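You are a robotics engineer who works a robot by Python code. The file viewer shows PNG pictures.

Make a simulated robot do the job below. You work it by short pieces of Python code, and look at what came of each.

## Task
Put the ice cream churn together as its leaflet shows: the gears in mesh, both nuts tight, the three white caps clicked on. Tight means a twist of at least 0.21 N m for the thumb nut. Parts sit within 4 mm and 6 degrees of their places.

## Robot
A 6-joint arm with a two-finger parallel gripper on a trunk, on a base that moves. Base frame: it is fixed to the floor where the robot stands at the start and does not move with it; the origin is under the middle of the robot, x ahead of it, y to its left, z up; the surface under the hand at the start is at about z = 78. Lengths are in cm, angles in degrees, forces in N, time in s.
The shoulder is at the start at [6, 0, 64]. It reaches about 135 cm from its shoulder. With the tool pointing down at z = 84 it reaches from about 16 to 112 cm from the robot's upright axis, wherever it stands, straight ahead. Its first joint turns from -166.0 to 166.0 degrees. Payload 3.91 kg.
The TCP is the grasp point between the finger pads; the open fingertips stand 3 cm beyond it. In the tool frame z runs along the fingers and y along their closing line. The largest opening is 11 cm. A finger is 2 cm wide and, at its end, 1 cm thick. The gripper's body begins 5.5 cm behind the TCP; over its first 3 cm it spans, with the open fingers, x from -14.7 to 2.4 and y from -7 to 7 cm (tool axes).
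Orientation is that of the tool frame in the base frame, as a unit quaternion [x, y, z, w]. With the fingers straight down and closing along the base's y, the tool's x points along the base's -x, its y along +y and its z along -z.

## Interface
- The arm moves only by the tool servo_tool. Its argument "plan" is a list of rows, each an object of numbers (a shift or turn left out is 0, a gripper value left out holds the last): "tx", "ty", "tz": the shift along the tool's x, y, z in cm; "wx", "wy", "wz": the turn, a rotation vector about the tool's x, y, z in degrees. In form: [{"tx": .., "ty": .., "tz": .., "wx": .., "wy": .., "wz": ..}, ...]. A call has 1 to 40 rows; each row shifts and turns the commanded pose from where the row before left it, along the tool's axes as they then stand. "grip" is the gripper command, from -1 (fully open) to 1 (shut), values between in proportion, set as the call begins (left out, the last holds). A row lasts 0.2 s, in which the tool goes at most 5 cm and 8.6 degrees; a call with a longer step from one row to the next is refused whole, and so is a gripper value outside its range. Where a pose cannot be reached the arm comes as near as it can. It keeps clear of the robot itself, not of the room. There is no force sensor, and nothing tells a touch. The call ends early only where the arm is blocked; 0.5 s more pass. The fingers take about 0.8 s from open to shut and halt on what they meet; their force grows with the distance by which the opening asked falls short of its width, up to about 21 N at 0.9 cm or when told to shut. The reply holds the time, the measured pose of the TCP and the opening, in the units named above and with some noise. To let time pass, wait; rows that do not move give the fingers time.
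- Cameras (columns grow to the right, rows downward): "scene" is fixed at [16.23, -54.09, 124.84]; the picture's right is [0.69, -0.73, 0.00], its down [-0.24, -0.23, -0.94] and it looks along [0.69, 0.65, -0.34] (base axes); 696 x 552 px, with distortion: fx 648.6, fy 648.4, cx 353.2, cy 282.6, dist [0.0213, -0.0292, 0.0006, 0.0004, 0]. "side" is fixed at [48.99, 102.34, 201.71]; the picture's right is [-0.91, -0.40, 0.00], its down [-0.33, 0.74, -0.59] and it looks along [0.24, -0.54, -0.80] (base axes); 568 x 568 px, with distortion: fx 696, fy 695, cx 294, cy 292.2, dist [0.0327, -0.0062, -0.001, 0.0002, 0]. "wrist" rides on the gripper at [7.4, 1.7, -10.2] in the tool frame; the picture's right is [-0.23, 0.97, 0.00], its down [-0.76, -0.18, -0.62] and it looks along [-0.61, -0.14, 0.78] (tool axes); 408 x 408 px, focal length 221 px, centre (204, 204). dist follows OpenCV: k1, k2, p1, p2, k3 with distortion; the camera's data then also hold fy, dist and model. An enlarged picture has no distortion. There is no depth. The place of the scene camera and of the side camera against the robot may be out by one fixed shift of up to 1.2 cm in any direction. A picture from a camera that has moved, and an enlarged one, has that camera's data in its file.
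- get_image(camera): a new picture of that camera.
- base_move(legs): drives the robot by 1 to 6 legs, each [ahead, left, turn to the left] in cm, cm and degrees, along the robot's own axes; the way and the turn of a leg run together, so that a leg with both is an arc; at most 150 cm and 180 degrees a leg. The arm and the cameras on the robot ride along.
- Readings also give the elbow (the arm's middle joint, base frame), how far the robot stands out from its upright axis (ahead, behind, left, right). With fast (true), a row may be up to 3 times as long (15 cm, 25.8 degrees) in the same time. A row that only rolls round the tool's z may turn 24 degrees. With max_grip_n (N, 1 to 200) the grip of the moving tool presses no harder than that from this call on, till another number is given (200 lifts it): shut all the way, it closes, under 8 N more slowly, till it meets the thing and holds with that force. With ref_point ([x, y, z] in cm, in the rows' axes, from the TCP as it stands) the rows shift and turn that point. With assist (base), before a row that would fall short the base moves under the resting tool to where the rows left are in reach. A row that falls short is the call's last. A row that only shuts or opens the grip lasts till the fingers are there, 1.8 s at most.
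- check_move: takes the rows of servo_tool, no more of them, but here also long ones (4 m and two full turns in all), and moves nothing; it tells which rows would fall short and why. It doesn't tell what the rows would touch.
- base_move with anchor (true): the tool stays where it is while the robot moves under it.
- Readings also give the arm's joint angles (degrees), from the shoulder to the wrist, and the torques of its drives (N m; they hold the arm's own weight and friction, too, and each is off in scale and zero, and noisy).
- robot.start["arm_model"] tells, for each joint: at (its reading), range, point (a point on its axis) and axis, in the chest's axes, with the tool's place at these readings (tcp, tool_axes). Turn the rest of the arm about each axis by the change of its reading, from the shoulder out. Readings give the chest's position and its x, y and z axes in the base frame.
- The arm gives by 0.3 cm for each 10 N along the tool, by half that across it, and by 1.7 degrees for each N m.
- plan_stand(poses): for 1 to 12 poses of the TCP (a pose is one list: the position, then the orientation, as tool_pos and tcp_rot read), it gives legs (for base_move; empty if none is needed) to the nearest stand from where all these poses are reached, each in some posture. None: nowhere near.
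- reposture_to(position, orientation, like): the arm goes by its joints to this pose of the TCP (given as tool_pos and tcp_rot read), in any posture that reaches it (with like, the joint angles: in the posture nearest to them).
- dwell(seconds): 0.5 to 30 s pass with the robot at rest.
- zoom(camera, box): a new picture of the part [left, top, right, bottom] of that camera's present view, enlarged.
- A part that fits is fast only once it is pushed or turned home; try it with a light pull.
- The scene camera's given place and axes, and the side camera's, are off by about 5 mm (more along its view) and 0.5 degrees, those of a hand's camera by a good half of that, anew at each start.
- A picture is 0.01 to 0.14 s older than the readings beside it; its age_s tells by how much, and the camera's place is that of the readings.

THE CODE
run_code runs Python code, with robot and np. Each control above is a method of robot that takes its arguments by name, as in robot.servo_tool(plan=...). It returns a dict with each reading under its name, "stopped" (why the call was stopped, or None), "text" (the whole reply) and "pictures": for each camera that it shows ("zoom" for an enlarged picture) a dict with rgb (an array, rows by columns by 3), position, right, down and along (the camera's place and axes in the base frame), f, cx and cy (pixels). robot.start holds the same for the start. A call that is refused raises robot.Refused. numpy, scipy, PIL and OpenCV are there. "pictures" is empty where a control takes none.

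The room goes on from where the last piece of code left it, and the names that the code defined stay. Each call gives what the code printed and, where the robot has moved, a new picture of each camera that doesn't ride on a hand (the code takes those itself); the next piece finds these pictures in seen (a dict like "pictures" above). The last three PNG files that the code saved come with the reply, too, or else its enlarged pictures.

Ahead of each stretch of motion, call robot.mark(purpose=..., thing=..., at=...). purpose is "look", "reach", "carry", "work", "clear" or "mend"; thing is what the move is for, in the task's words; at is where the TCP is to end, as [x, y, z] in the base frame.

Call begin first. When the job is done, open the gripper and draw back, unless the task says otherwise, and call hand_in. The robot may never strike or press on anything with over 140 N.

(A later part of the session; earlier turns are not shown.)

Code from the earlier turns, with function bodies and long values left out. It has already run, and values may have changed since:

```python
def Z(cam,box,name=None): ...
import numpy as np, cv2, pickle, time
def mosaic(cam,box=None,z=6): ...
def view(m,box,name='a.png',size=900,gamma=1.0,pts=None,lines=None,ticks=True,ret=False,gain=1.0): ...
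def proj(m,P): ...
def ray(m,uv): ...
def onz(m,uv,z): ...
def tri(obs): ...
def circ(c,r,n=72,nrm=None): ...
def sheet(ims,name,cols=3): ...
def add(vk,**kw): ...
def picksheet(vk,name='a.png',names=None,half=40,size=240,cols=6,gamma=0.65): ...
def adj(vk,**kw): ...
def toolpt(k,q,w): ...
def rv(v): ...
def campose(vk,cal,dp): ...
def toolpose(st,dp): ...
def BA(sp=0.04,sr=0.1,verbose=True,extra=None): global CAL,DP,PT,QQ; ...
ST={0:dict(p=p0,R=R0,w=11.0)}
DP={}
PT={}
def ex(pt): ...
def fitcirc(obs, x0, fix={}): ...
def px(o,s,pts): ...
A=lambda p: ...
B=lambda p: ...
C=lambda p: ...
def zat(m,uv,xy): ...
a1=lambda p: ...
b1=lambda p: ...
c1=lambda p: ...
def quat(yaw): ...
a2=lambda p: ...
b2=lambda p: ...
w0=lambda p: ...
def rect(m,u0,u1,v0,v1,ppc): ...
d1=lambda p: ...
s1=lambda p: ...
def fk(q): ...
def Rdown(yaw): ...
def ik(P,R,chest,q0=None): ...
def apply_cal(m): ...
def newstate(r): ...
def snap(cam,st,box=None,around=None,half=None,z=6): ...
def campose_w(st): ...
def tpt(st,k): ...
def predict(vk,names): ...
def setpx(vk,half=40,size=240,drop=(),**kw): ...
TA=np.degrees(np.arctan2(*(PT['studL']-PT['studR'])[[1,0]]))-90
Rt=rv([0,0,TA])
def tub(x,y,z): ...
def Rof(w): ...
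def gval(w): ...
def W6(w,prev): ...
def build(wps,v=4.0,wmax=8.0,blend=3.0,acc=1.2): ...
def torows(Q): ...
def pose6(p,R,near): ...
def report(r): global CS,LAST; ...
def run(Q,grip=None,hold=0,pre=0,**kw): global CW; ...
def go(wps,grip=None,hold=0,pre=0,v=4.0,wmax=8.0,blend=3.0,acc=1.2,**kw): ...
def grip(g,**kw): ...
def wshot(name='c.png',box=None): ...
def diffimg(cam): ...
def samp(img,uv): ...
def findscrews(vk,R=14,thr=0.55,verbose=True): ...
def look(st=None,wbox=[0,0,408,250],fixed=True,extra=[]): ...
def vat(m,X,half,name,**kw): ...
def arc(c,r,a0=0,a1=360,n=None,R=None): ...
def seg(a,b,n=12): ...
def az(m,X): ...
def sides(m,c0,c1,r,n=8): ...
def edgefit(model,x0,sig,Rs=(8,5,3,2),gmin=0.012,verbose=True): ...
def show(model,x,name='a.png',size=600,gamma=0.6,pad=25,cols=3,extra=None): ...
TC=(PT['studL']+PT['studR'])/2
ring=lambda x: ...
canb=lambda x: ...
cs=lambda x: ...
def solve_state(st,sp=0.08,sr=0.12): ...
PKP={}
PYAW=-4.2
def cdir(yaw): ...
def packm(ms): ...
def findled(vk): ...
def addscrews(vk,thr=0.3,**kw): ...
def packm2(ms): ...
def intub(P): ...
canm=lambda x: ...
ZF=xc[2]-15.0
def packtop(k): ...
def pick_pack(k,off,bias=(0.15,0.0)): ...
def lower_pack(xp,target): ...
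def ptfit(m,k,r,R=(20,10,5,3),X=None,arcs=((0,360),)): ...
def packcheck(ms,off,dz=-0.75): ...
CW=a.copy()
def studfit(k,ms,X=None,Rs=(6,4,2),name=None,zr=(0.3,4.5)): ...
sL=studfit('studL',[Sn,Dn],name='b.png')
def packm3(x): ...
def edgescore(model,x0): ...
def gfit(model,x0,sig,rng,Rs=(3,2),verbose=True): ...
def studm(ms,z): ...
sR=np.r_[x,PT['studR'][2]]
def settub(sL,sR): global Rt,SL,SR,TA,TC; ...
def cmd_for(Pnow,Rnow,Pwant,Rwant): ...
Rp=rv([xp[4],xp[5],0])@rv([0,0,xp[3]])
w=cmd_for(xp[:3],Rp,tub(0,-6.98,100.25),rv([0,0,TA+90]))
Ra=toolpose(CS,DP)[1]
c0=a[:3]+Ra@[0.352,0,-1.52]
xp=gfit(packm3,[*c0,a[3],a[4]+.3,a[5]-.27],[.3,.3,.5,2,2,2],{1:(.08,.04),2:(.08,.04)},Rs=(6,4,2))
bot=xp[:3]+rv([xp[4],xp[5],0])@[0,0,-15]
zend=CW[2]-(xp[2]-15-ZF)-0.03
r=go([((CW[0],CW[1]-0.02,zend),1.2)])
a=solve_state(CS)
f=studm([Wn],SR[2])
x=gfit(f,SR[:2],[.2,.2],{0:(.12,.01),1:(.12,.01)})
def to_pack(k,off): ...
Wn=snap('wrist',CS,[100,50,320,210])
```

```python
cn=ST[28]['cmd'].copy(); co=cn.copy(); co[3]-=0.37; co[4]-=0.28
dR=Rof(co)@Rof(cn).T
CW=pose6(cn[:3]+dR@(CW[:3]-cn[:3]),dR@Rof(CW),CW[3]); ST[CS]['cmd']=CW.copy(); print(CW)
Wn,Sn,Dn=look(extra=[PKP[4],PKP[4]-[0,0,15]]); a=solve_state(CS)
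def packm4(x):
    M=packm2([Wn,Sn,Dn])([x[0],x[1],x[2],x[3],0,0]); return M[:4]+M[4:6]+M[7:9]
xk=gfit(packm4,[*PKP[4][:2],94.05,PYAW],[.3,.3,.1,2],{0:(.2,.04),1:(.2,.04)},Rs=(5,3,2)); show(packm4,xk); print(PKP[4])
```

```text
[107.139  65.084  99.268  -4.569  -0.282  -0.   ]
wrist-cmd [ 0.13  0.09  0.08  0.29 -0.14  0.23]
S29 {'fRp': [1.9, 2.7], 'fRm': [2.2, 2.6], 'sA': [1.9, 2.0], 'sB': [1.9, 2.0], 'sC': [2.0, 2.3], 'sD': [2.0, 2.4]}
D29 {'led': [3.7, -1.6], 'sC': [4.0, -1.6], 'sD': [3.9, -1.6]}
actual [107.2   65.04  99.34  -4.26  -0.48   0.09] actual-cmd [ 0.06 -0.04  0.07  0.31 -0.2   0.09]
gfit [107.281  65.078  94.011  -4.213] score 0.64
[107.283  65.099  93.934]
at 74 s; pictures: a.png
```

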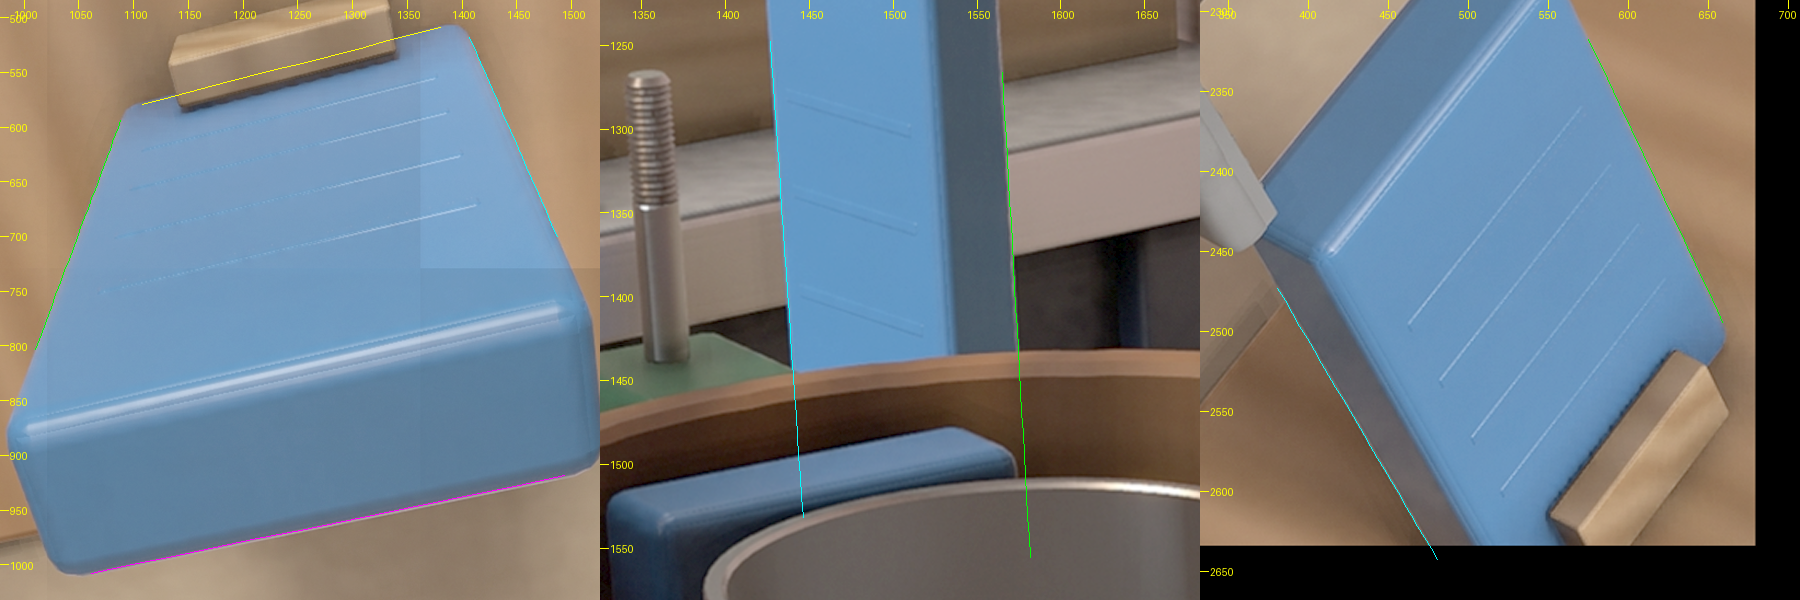

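```python
g=np.array([xk[0],xk[1],0])-0.6*cdir(PYAW)
go([((g[0],g[1]+0.03,94.8,PYAW-0.15,0.15,0),1.8)],grip=gval(8.6))
r=grip(1); assert 6.4<r['width']<7.1
t=tub(7.02-0.58,0,0)
robot.mark(purpose='carry',thing='ice pack',at=[t[0],t[1],94.8])
Q=build([(CW[0],CW[1],100),(99,53,113.6,-6),(t[0],t[1],113.6,TA,0.15,0),((t[0],t[1],109),1.5),((t[0],t[1],101.3),2.5)],blend=[2,6,1.2,1])
txt=robot.check_move(plan=torows(Q))['text']; print(txt,len(Q)); assert 'every row' in txt
r=run(Q)
Wn,Sn,Dn=look(wbox=[100,40,320,240],extra=[tub(7,0,90),SL,SR]); a=solve_state(CS); Ra=toolpose(CS,DP)[1]
def packm5(x):
    M=packm2([Wn,Sn,Dn])(x); out=[]
    def ext(P,z0,z1): a_,b_=P[0],P[-1]; return seg(a_+(b_-a_)*(z0-2.8)/11.6,a_+(b_-a_)*(z1-2.8)/11.6,20)
    return [(Wn,ext(M[0][1],0.5,9)),(Wn,ext(M[1][1],0.5,9)),M[2],(Sn,ext(M[4][1],2.5,5.5)),(Sn,ext(M[5][1],2.5,6)),(Dn,ext(M[7][1],3,9)),(Dn,ext(M[8][1],3,7))]
c0=a[:3]+Ra@[-0.55,0,0.85]
xp=gfit(packm5,[*c0,a[3],0,0],[.3,.3,.5,2,1,1],{0:(.24,.04),2:(.24,.04)},Rs=(6,4,2)); show(packm5,xp)
bot=xp[:3]+rv([xp[4],xp[5],0])@[0,0,-15]; print('top',intub(xp[:3]),'bottom',intub(bot),'yaw',xp[3]-TA,'in tool',Ra.T@(xp[:3]-a[:3]))
```

```text
st 30 t 75.4 cmd [106.68  65.15  94.8   -4.35] read-cmd [ 0.11 -0.05  0.09 -0.01 -0.15  0.11] w 8.6 stopped None
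   q [-28.6, 31.0, 0.0, 60.1, 0.2, 88.7, 33.3] tau [0.38, -56.54, 0.49, -21.07, -0.1, -0.13, 0.01]
st 31 t 76.8 cmd [106.68  65.15  94.8   -4.35] read-cmd [ 0.07 -0.08  0.12 -0.01 -0.03  0.11] w 6.77 stopped None
   q [-28.6, 30.9, 0.0, 60.2, 0.1, 88.5, 33.3] tau [0.78, -54.0, 0.05, -20.61, -0.03, -0.06, -0.02]
every row is in reach 25
st 32 t 82.5 cmd [ 84.49  23.39 101.3  -10.05] read-cmd [-0.1  -0.19  0.16 -0.16 -0.04 -0.01] w 6.77 stopped None
   q [-1.3, -3.3, 0.0, 99.5, 0.1, 83.7, 11.7] tau [-0.26, -23.63, 0.31, -22.01, -0.11, 0.09, 0.12]
wrist-cmd [ 0.05  0.02 -0.01 -0.03 -0.    0.23]
S32 {'fRp': [3.3, 4.0], 'fRm': [3.5, 4.1], 'led': [3.4, 4.5], 'sA': [2.8, 3.4], 'sB': [3.0, 3.3], 'sC': [3.5, 3.5], 'sD': [3.5, 3.8]}
D32 {'fLp': [-3.5, 2.8], 'fLm': [-4.0, 3.1], 'led': [-4.6, 2.9], 'sA': [-3.5, 2.0]}
actual [ 84.5   23.24 101.34 -10.09   0.13   0.11] actual-cmd [ 0.01 -0.15  0.04 -0.04 -0.02  0.11]
gfit [ 85.035  23.139 100.489 -10.195   0.074  -0.029] score 0.79
top [  7.02   -0.149 100.489] bottom [ 7.024 -0.129 85.489] yaw -0.14548430076479946 in tool [-0.544 -0.004  0.845]
at 83 s; pictures: scene, side, a.png
```

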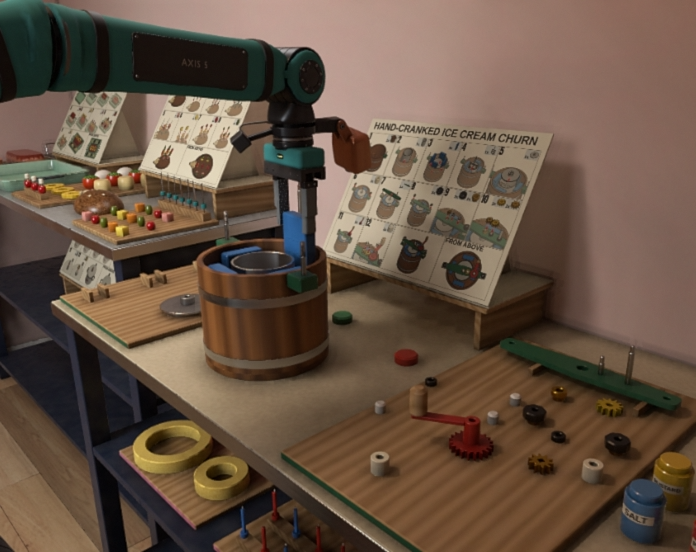

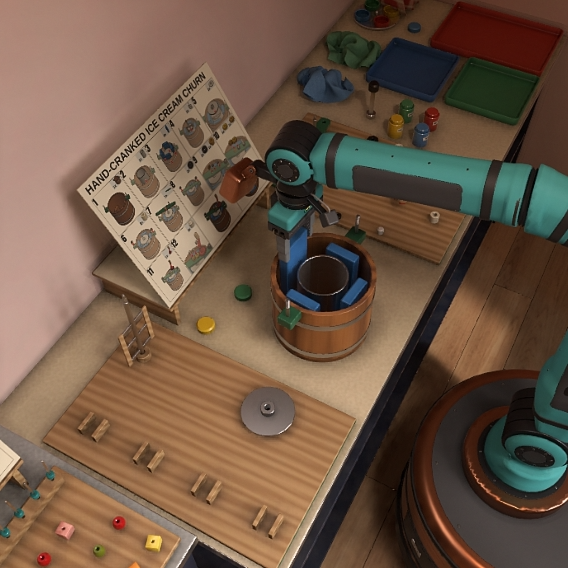

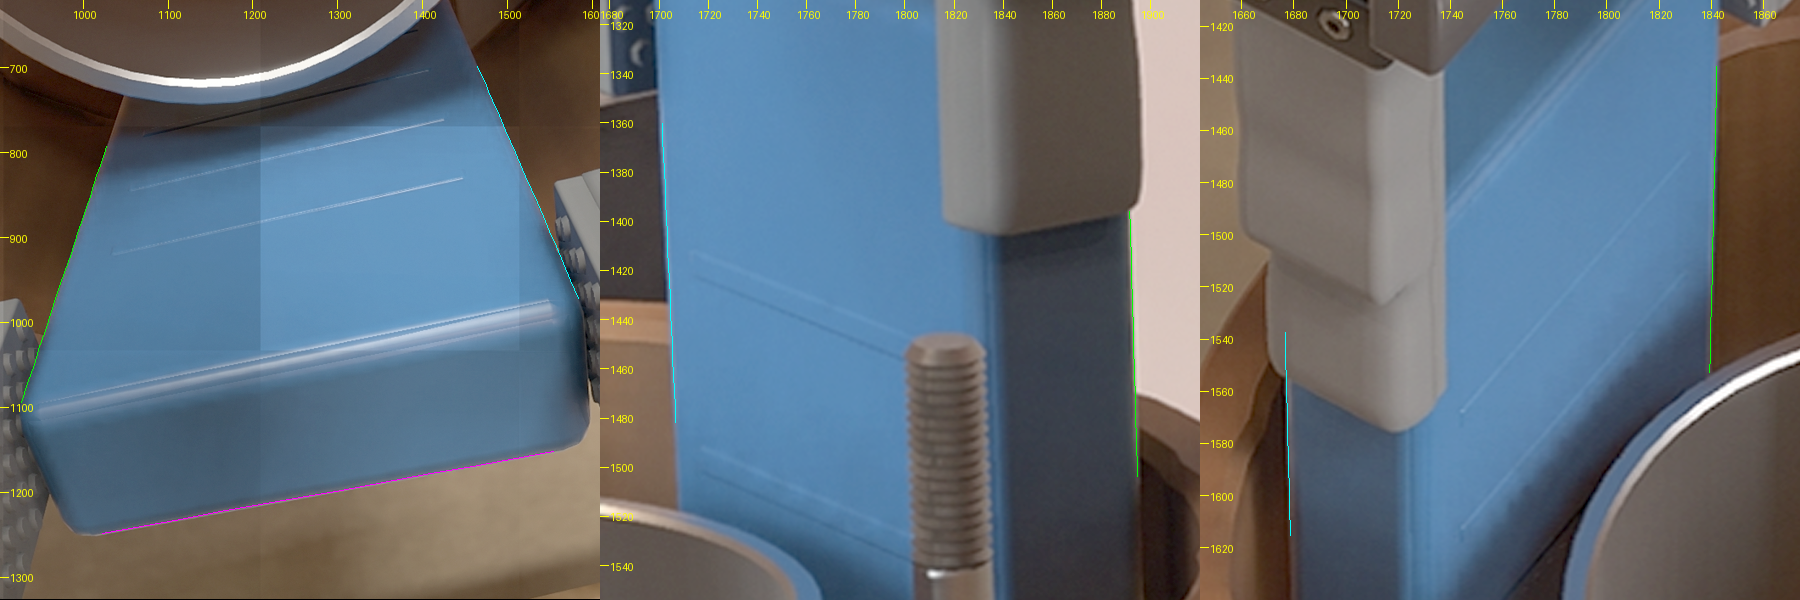

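```python
def tubfit(ms,name='b.png',rng=0.16):
    def f(x):
        c=np.array([x[0],x[1],0]); u=rv([0,0,x[2]])@[0,12.2,0]; out=[]
        for s,mm in ((1,ms[0]),(-1,ms[1])): out+=studm(mm,99.889)((c+s*u)[:2])
        return out
    x=gfit(f,[TC[0],TC[1],TA],[.3,.3,1.5],{0:(rng,.04),1:(rng,.04),2:(0.6,.2)})
    c=np.array([x[0],x[1],99.889]); u=rv([0,0,x[2]])@[0,12.2,0]
    ims=[]
    for s,mm in ((1,ms[0]),(-1,ms[1])):
        for m in mm:
            L=[proj(m,P) for _,P in studm([m],99.889)((c+s*u)[:2])]; q=np.concatenate(L); cc=(q.min(0)+q.max(0))/2; h=(q.max(0)-q.min(0)).max()/2+15
            ims.append(view(m,[cc[0]-h,cc[1]-h,cc[0]+h,cc[1]+h],size=400,gamma=0.6,lines=L,ret=True))
    sheet(ims,name,4); return c+u,c-u
settub(*tubfit([[Sn,Dn],[Sn]]))
print('bottom',intub(bot))
d=Rt@(np.array([7.03,0,0])-intub(bot)); print(d[:2]); assert np.abs(d[:2]).max()<0.3
zend=CW[2]-(xp[2]-15-ZF)-0.03
r=go([((CW[0]+d[0],CW[1]+d[1],CW[2]-0.3),0.4),((CW[0]+d[0],CW[1]+d[1],CW[2]-1.5),0.5)],blend=0.15)
assert r['tool_pos'][2]-CW[2]<0.35 and r['stopped'] is None
r=go([((CW[0],CW[1],zend),1.2)]); wshot('a.png')
```

```text
gfit [ 78.132  24.381 -10.05 ] score 0.63
tub [78.132 24.381 99.889] -10.050337271808147 24.4
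bottom [ 7.018  0.002 85.489]
[ 0.012 -0.004]
st 33 t 83.7 cmd [ 84.5   23.38  99.8  -10.05] read-cmd [-0.11 -0.07  0.04 -0.16 -0.04 -0.01] w 6.77 stopped None
   q [-1.5, -3.3, 0.0, 101.0, 0.1, 82.1, 11.8] tau [-0.45, -23.6, 0.12, -22.28, -0.04, -0.11, 0.08]
st 34 t 85.2 cmd [ 84.5   23.38  94.85 -10.05] read-cmd [-0.18  0.06  0.08 -0.16 -0.15  0.  ] w 6.77 stopped None
   q [-1.6, -2.8, 0.0, 105.7, 0.0, 77.0, 12.0] tau [-0.71, -23.24, 0.49, -20.21, 0.07, -0.06, 0.09]
at 85 s; pictures: scene, side, b.png, a.png
```

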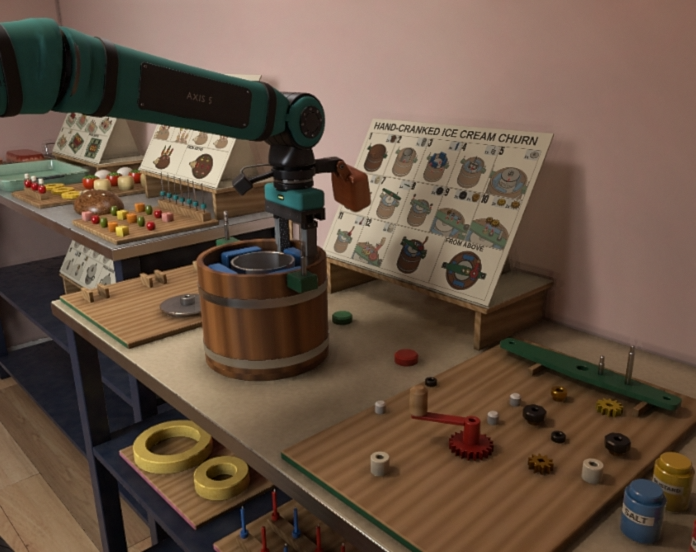

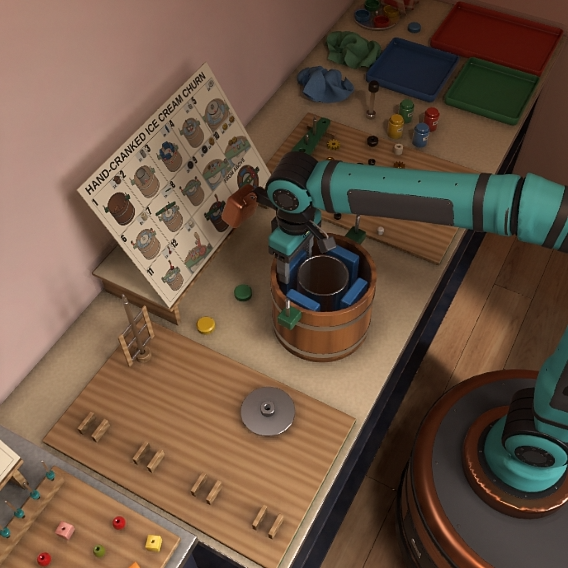

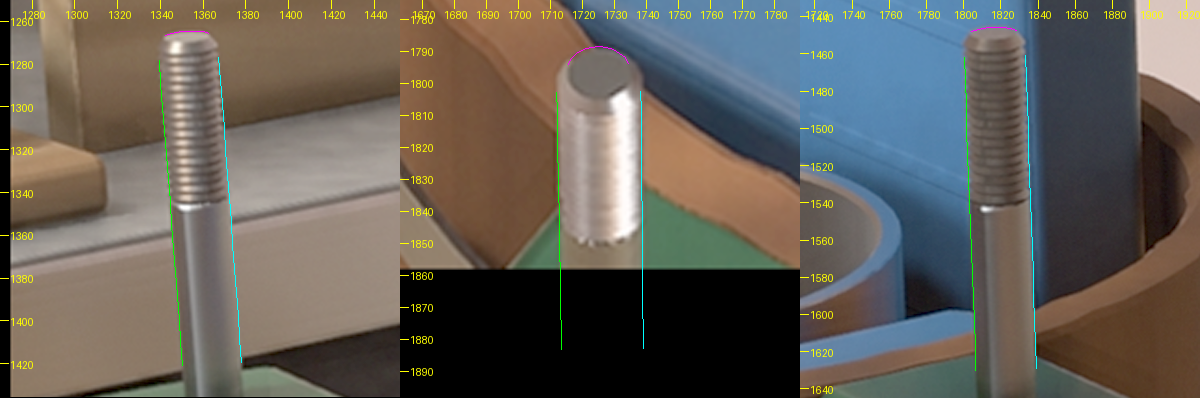

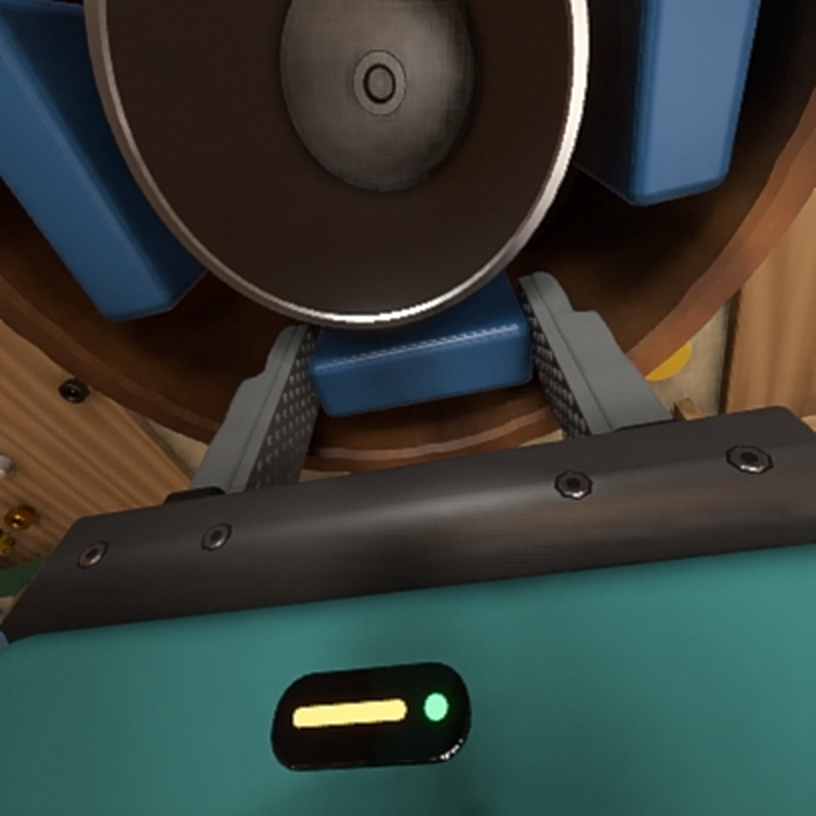

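```python
Wn,Sn,Dn=look(wbox=[30,0,400,240],extra=[tub(-6,0,94),SL,SR,tub(0,12.2,95)]); a=solve_state(CS)
settub(*tubfit([[Sn,Dn],[Sn]]))
sock=lambda x:[(Wn,arc([x[0],x[1],80.7],r_)) for r_ in (1.15,0.75)]+[(Wn,arc([x[0],x[1],94.07],4.68,-120,120)),(Wn,arc([x[0],x[1],94.07],5.0,-120,120))]
x=gfit(sock,[78.22,24.45],[.3,.3],{0:(.24,.02),1:(.24,.02)}); SOCK=np.r_[x,80.7]; print('socket in tub',intub(SOCK))
show(lambda x:sock(x)[:2],x,'c.png',size=600)
robot.mark(purpose='clear',thing='ice pack',at=[CW[0],CW[1],105])
grip(gval(7.2))
g=PT['dash']
robot.mark(purpose='reach',thing='dasher',at=[g[0],g[1],97])
Q=build([((CW[0],CW[1],99),2.5),(CW[0],CW[1],107),(100,46,107,-5),((g[0],g[1],104.5,-4.5),2.5)],blend=[1,3.5,4]); txt=robot.check_move(plan=torows(Q))['text']; assert 'every row' in txt,txt
r=run(Q)
Wn,Sn,Dn=look(wbox=[130,60,290,240],extra=[g,g-[0,0,21],g-[0,4,21],g+[0,4,-9]]); a=solve_state(CS)
view(Wn,[780,360,1740,1440],'a.png',size=1080,gamma=0.7,pts=proj(Wn,[g,g-[0,0,20]]))
```

```text
wrist-cmd [ 0.03  0.24 -0.04 -0.02 -0.11  0.24]
S34 {'fRp': [4.8, -0.1], 'fRm': [5.1, 0.1], 'led': [4.9, 0.4], 'sA': [4.3, -0.4], 'sB': [4.5, -0.7], 'sC': [5.0, -0.6], 'sD': [5.2, -0.5]}
D34 {'fLp': [-5.2, 0.0], 'fLm': [-5.4, 0.3], 'led': [-5.5, -0.5]}
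actual [ 84.49  23.47  94.89 -10.1    0.02   0.12] actual-cmd [-0.01  0.09  0.04 -0.05 -0.13  0.12]
gfit [ 78.126  24.377 -10.067] score 0.65
tub [78.126 24.377 99.889] -10.067433679934737 24.399999999999995
gfit [78.214 24.417] score 0.67
socket in tub [ 0.079  0.055 80.7  ]
st 35 t 85.9 cmd [ 84.5   23.38  94.85 -10.05] read-cmd [-0.11  0.15 -0.08 -0.16 -0.15  0.  ] w 7.17 stopped None
   q [-1.7, -2.8, 0.0, 105.8, 0.0, 76.8, 12.0] tau [0.41, -23.23, 0.17, -21.05, -0.29, -0.12, -0.01]
st 36 t 90.2 cmd [107.42  47.52 104.5   -4.5 ] read-cmd [-0.08 -0.08  0.16  0.03  0.08  0.11] w 7.17 stopped None
   q [-17.7, 24.3, 0.0, 60.7, 0.3, 94.8, 22.5] tau [-0.44, -49.55, 0.45, -20.96, -0.11, 0.02, 0.0]
wrist-cmd [-0.07  0.11  0.07  0.23  0.11  0.22]
S36 {'fRp': [-0.3, 4.8], 'fRm': [-0.1, 4.7], 'led': [-0.1, 4.9], 'sA': [-0.4, 4.1], 'sB': [-0.4, 4.1], 'sC': [-0.2, 4.5], 'sD': [-0.3, 4.6]}
D36 {'fLp': [2.2, 3.6], 'fLm': [2.3, 4.0], 'led': [2.5, 3.5], 'sA': [2.9, 3.1], 'sB': [2.6, 3.4], 'sD': [2.1, 3.5]}
actual [107.31  47.44 104.51  -4.38   0.28   0.13] actual-cmd [-0.12 -0.08  0.01  0.12  0.13  0.13]
a.png origin 780 360 scale 1.0000
at 90 s; pictures: scene, side, b.png, c.png, a.png
```

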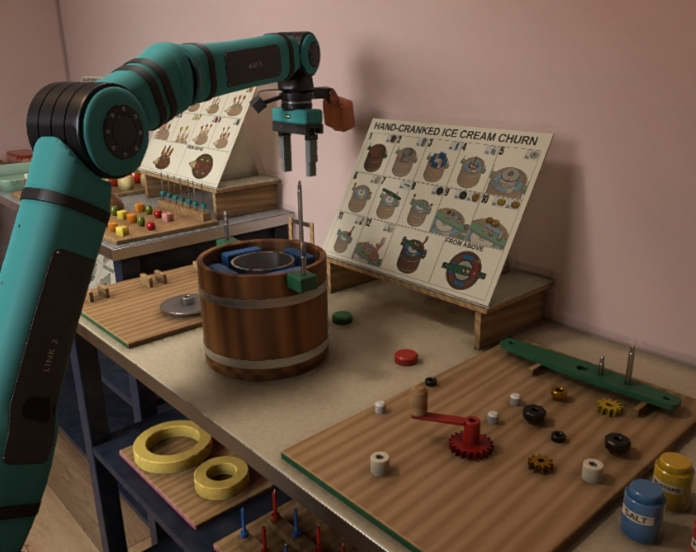

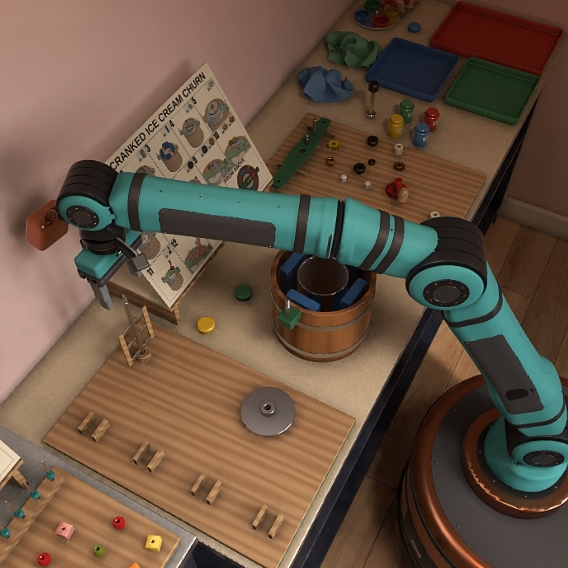

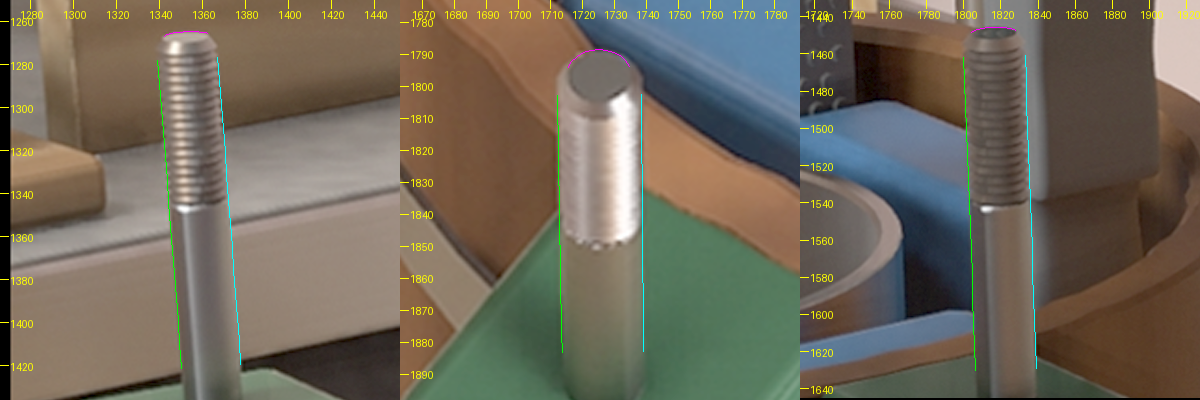

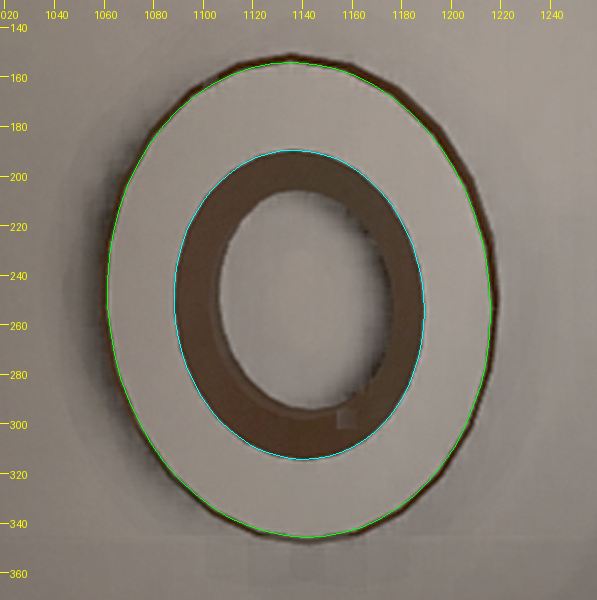

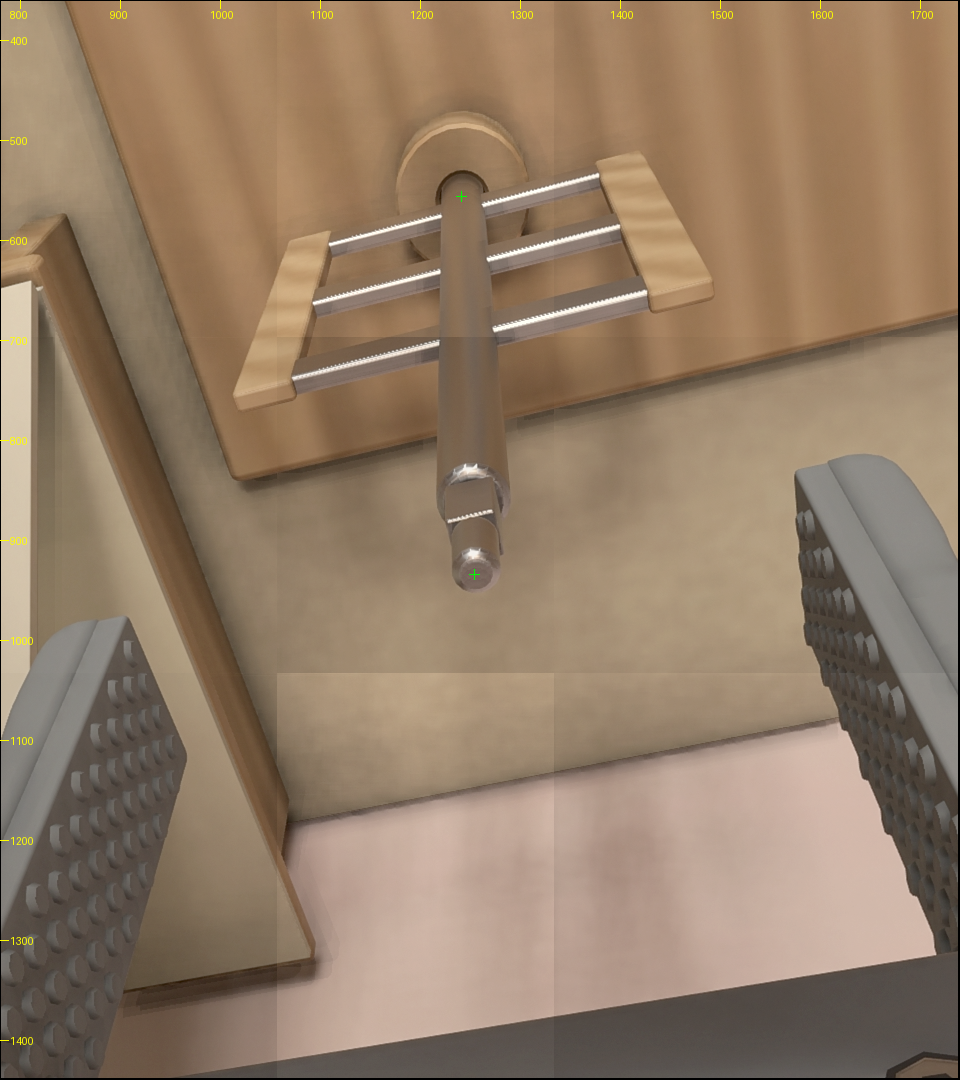

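```python
vat(Wn,g-[0,0,1],70,'b.png',size=840,gamma=0.7,ticks=2)
go([((g[0]+0.09,g[1]+0.05,97,-4.5,0,0),2.0)],grip=gval(3.0))
r=grip(1); assert 0.6<r['width']<1.2
robot.mark(purpose='carry',thing='dasher',at=[SOCK[0],SOCK[1],97.4])
Q=build([(CW[0],CW[1],102),(100,45.5,115,-6),(SOCK[0]+.05,SOCK[1]+.05,115,TA),((SOCK[0]+.05,SOCK[1]+.05,112.8),1.5)],blend=[2,6,1.1])
txt=robot.check_move(plan=torows(Q))['text']; print(txt,len(Q)); assert 'every row' in txt
r=run(Q)
Wn,Sn,Dn=look(wbox=[130,40,290,240],extra=[tub(0,0,93),tub(0,5,93),tub(0,-5,93)]); a=solve_state(CS)
view(Wn,[780,240,1740,1440],'a.png',size=1080,gamma=0.7)
vat(Sn,tub(0,0,103),480,'c.png',size=1100,gamma=0.7,ticks=2)
```

```text
b.png origin 1184 829 scale 6.0000
st 37 t 91.8 cmd [107.51  47.57  97.    -4.5 ] read-cmd [ 0.09 -0.02  0.11  0.03  0.24  0.22] w 3.0 stopped None
   q [-17.8, 23.7, 0.0, 69.4, 0.2, 86.7, 22.5] tau [-0.28, -50.43, -0.05, -21.14, -0.22, -0.14, 0.15]
st 38 t 92.3 cmd [107.51  47.57  97.    -4.5 ] read-cmd [ 0.04 -0.05  0.15  0.03  0.12  0.22] w 0.95 stopped None
   q [-17.8, 23.7, 0.0, 69.4, 0.2, 86.8, 22.5] tau [0.36, -49.8, 0.47, -20.86, -0.01, -0.03, 0.02]
every row is in reach 18
st 39 t 96.8 cmd [ 78.26  24.47 112.8  -10.07] read-cmd [ 0.16 -0.23  0.09  0.2   0.12  0.1 ] w 0.95 stopped None
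   q [-2.8, -8.2, 0.0, 92.3, 0.1, 96.0, 13.0] tau [-0.77, -18.95, 0.13, -21.99, -0.09, -0.04, 0.09]
wrist-cmd [0.25 0.19 0.08 0.34 0.2  0.31]
S39 {'fRp': [-4.2, 2.4], 'fRm': [-4.0, 2.7], 'led': [-3.8, 2.8], 'sA': [-4.1, 2.0], 'sB': [-4.0, 1.9], 'sC': [-4.1, 2.0], 'sD': [-4.1, 2.4]}
D39 {'led': [-1.9, 5.8], 'sA': [-1.4, 5.6], 'sB': [-1.5, 5.5], 'sC': [-1.6, 5.0]}
actual [ 78.4   24.39 112.83  -9.8    0.14   0.18] actual-cmd [ 0.14 -0.08  0.03  0.27  0.14  0.18]
a.png origin 780 240 scale 0.9000
c.png origin 1076 752 scale 1.1458
at 97 s; pictures: scene, side, b.png, a.png, c.png
```

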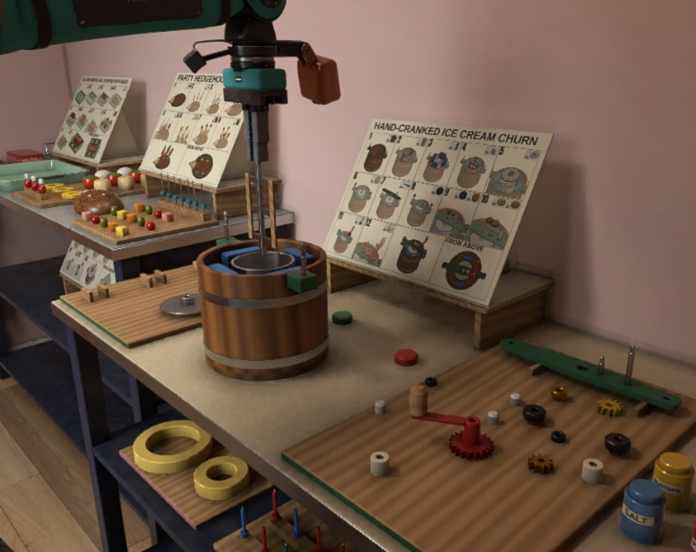

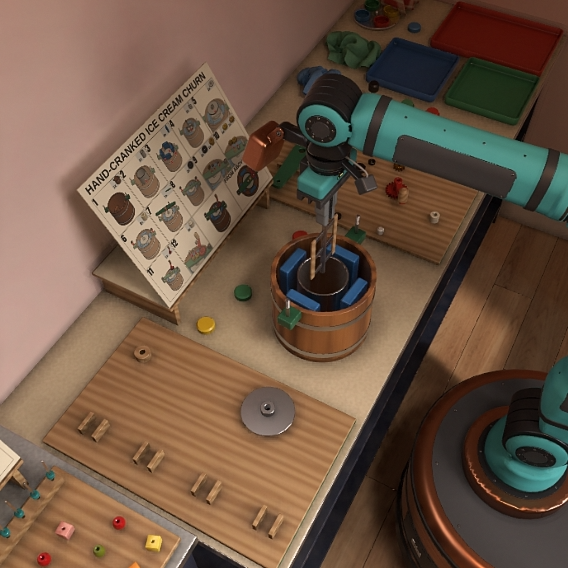

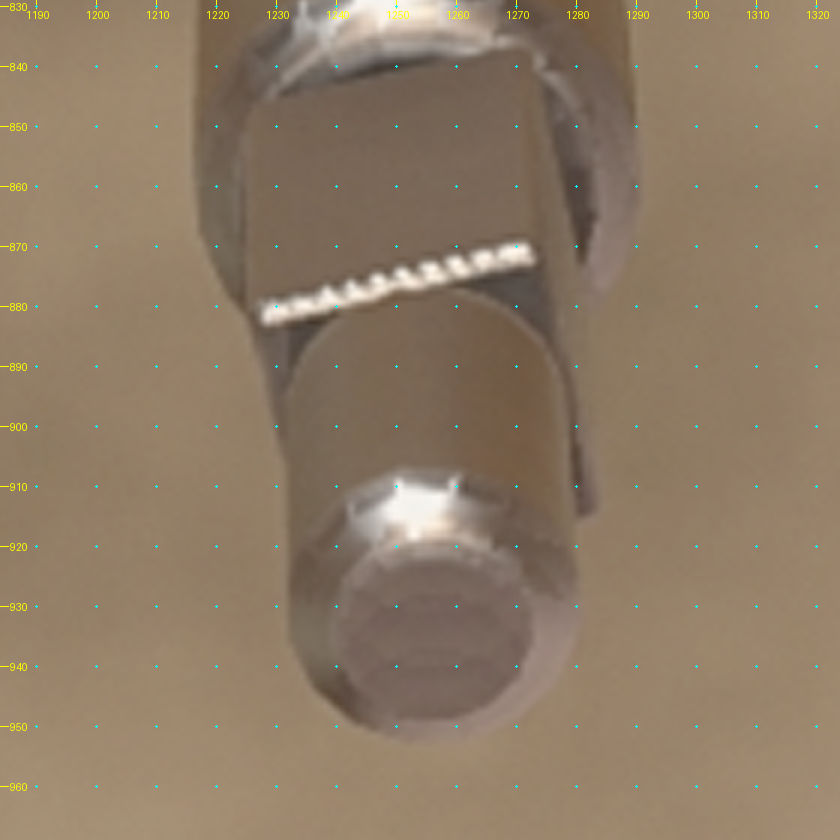

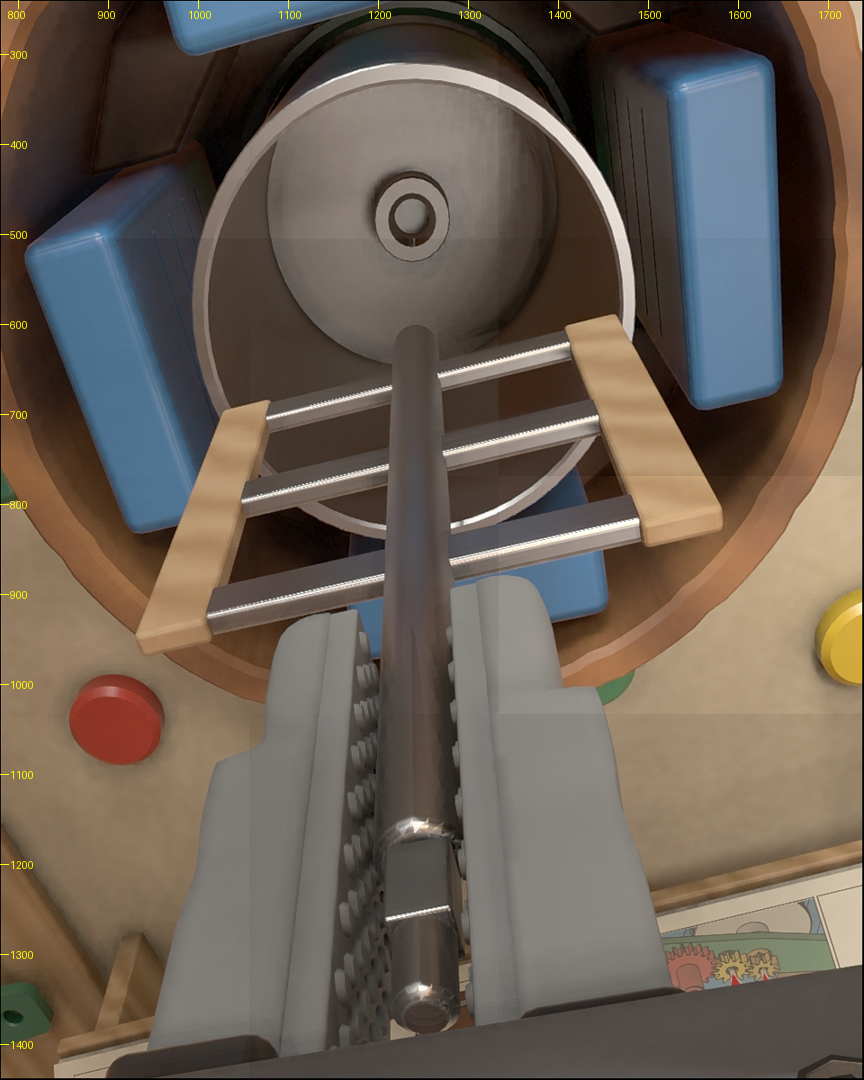

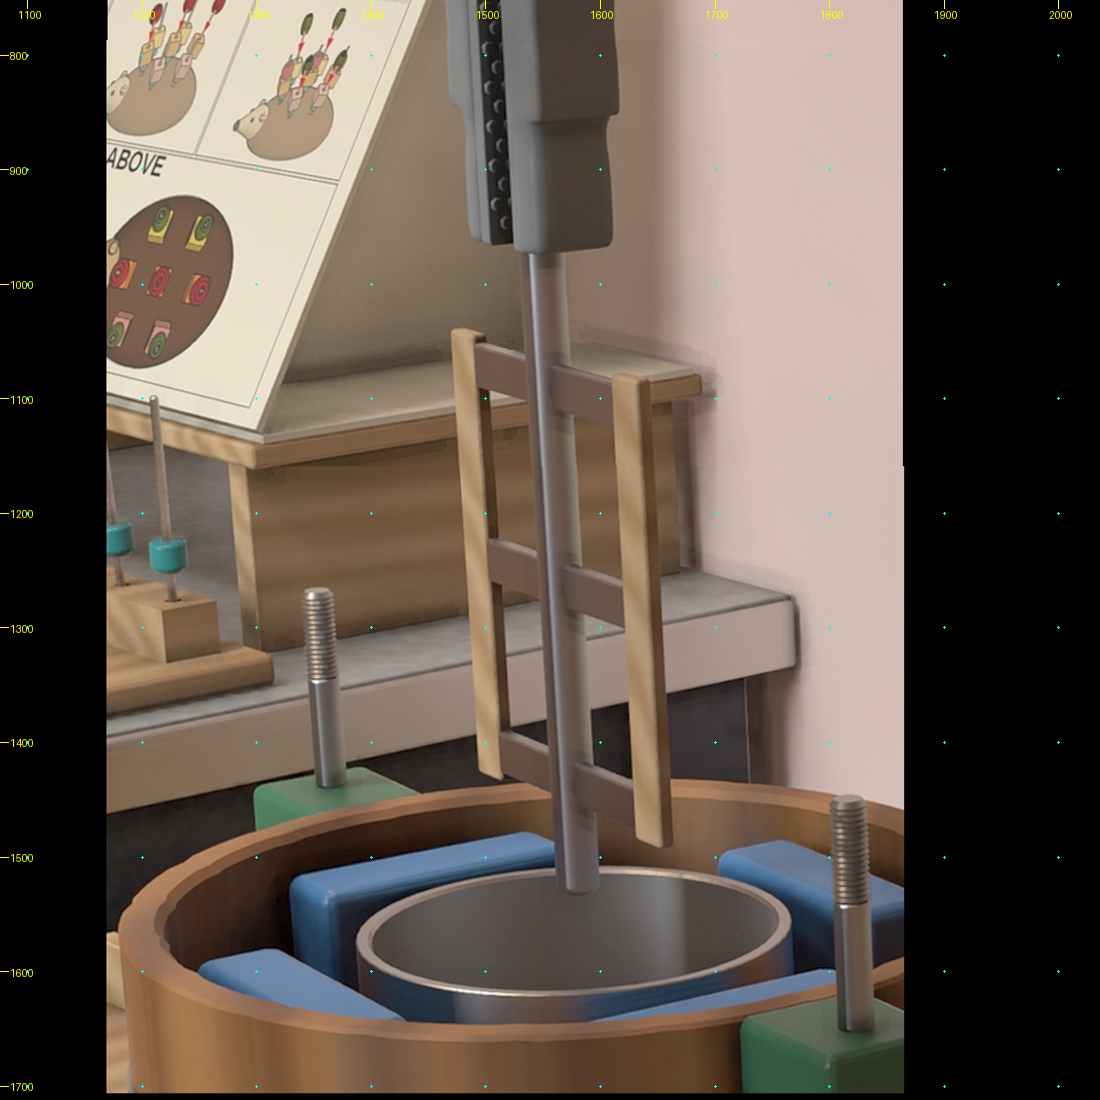

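```python
def dashm(ms,hi=14.3):
    def f(x):
        b=np.array(x[:3]); R=rv([x[3],x[4],0])@rv([0,0,x[5]]); u=R[:,2]; out=[]
        for m in ms:
            out+=[(m,L) for L in sides(m,b+0.3*u,b+(18.5 if m['cam']=='wrist' else hi)*u,0.5,n=40)]
            a0=az(m,b); out+=[(m,arc(b+0.1*u,0.49,a0-50,a0+50,n=12))]
            if m['cam']=='wrist':
                out+=[(m,arc(b+21.05*u,0.2))]+[(m,seg(b+R@[0.14,s*0.7,12.3],b+R@[0.14,s*3,12.3])) for s in (1,-1)]
        return out
    return f
f=dashm([Wn,Sn,Dn]); b0=np.array([a[0],a[1],a[2]-18.05])
xd=gfit(f,[*b0,0,0,TA],[.3,.3,.3,1,1,2],{0:(.16,.04),1:(.16,.04)},Rs=(8,5,3,2)); show(f,xd,size=650)
Ra=toolpose(CS,DP)[1]; print('foot in tool',Ra.T@(xd[:3]-a[:3]),'foot-socket',xd[:3]-SOCK)
snap('side',CS,around=circ(tub(0,0,94),10),half=3); snap('scene',CS,around=circ(tub(0,0,94),10),half=3); snap('wrist',CS,[110,0,310,120])
def packtops(ms,k):
    def f(x):
        c=np.array([x[0],x[1],x[3]]); R=rv([0,0,x[2]]); a_,b_,rr=1.05,3.39,0.3; out=[]
        for m in ms:
            d=R.T@(m['pos']-c)
            for ax,h,o in ((0,a_,b_),(1,b_,a_)):
                for s in (1,-1):
                    if s*d[ax]<h-rr:
                        t=np.array([s*(h-rr)-d[ax],-rr-d[2]]); t/=np.linalg.norm(t); n=np.array([t[1],-t[0]]); n*=np.sign(n[0])*s
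                        p=np.zeros((2,3)); p[:,ax]=s*(h-rr)+rr*n[0]; p[:,1-ax]=[-o+.35,o-.35]; p[:,2]=-rr+rr*n[1]
                        out.append((m,seg(c+R@p[0],c+R@p[1],20 if ax==0 else 10)))
        return out
    return f
def checkpacks(ms,name='b.png'):
    allm=[]
    for k in range(4):
        c=tub(*(rv([0,0,90*k])@[7.05,0,0])); f=packtops(ms,k)
        x=gfit(f,[c[0],c[1],TA+90*k,94.07],[.4,.4,3,.05],{0:(.4,.05),1:(.4,.05)},verbose=False); allm+=f(x)
        print('pack',k,'radial,tangential',(rv([0,0,-90*k])@intub([x[0],x[1],0]))[:2].round(2),'yaw',round(x[2]-TA-90*k,1),'z',x[3].round(2))
    show(lambda x:allm,None,name,size=650)
checkpacks([Wn,Dn,Sn])
```

```text
gfit [78.405 24.401 94.912  0.003 -0.161 -9.379] score 0.49
foot in tool [-0.066 -0.024 17.916] foot-socket [ 0.191 -0.016 14.212]
pack 0 radial,tangential [7.01 0.23] yaw 0.0 z 94.07
pack 1 radial,tangential [ 7.19 -0.06] yaw -0.1 z 94.08
pack 2 radial,tangential [6.89 0.06] yaw -0.1 z 94.05
pack 3 radial,tangential [ 6.99 -0.07] yaw 0.1 z 94.09
at 97 s; pictures: a.png, b.png
```

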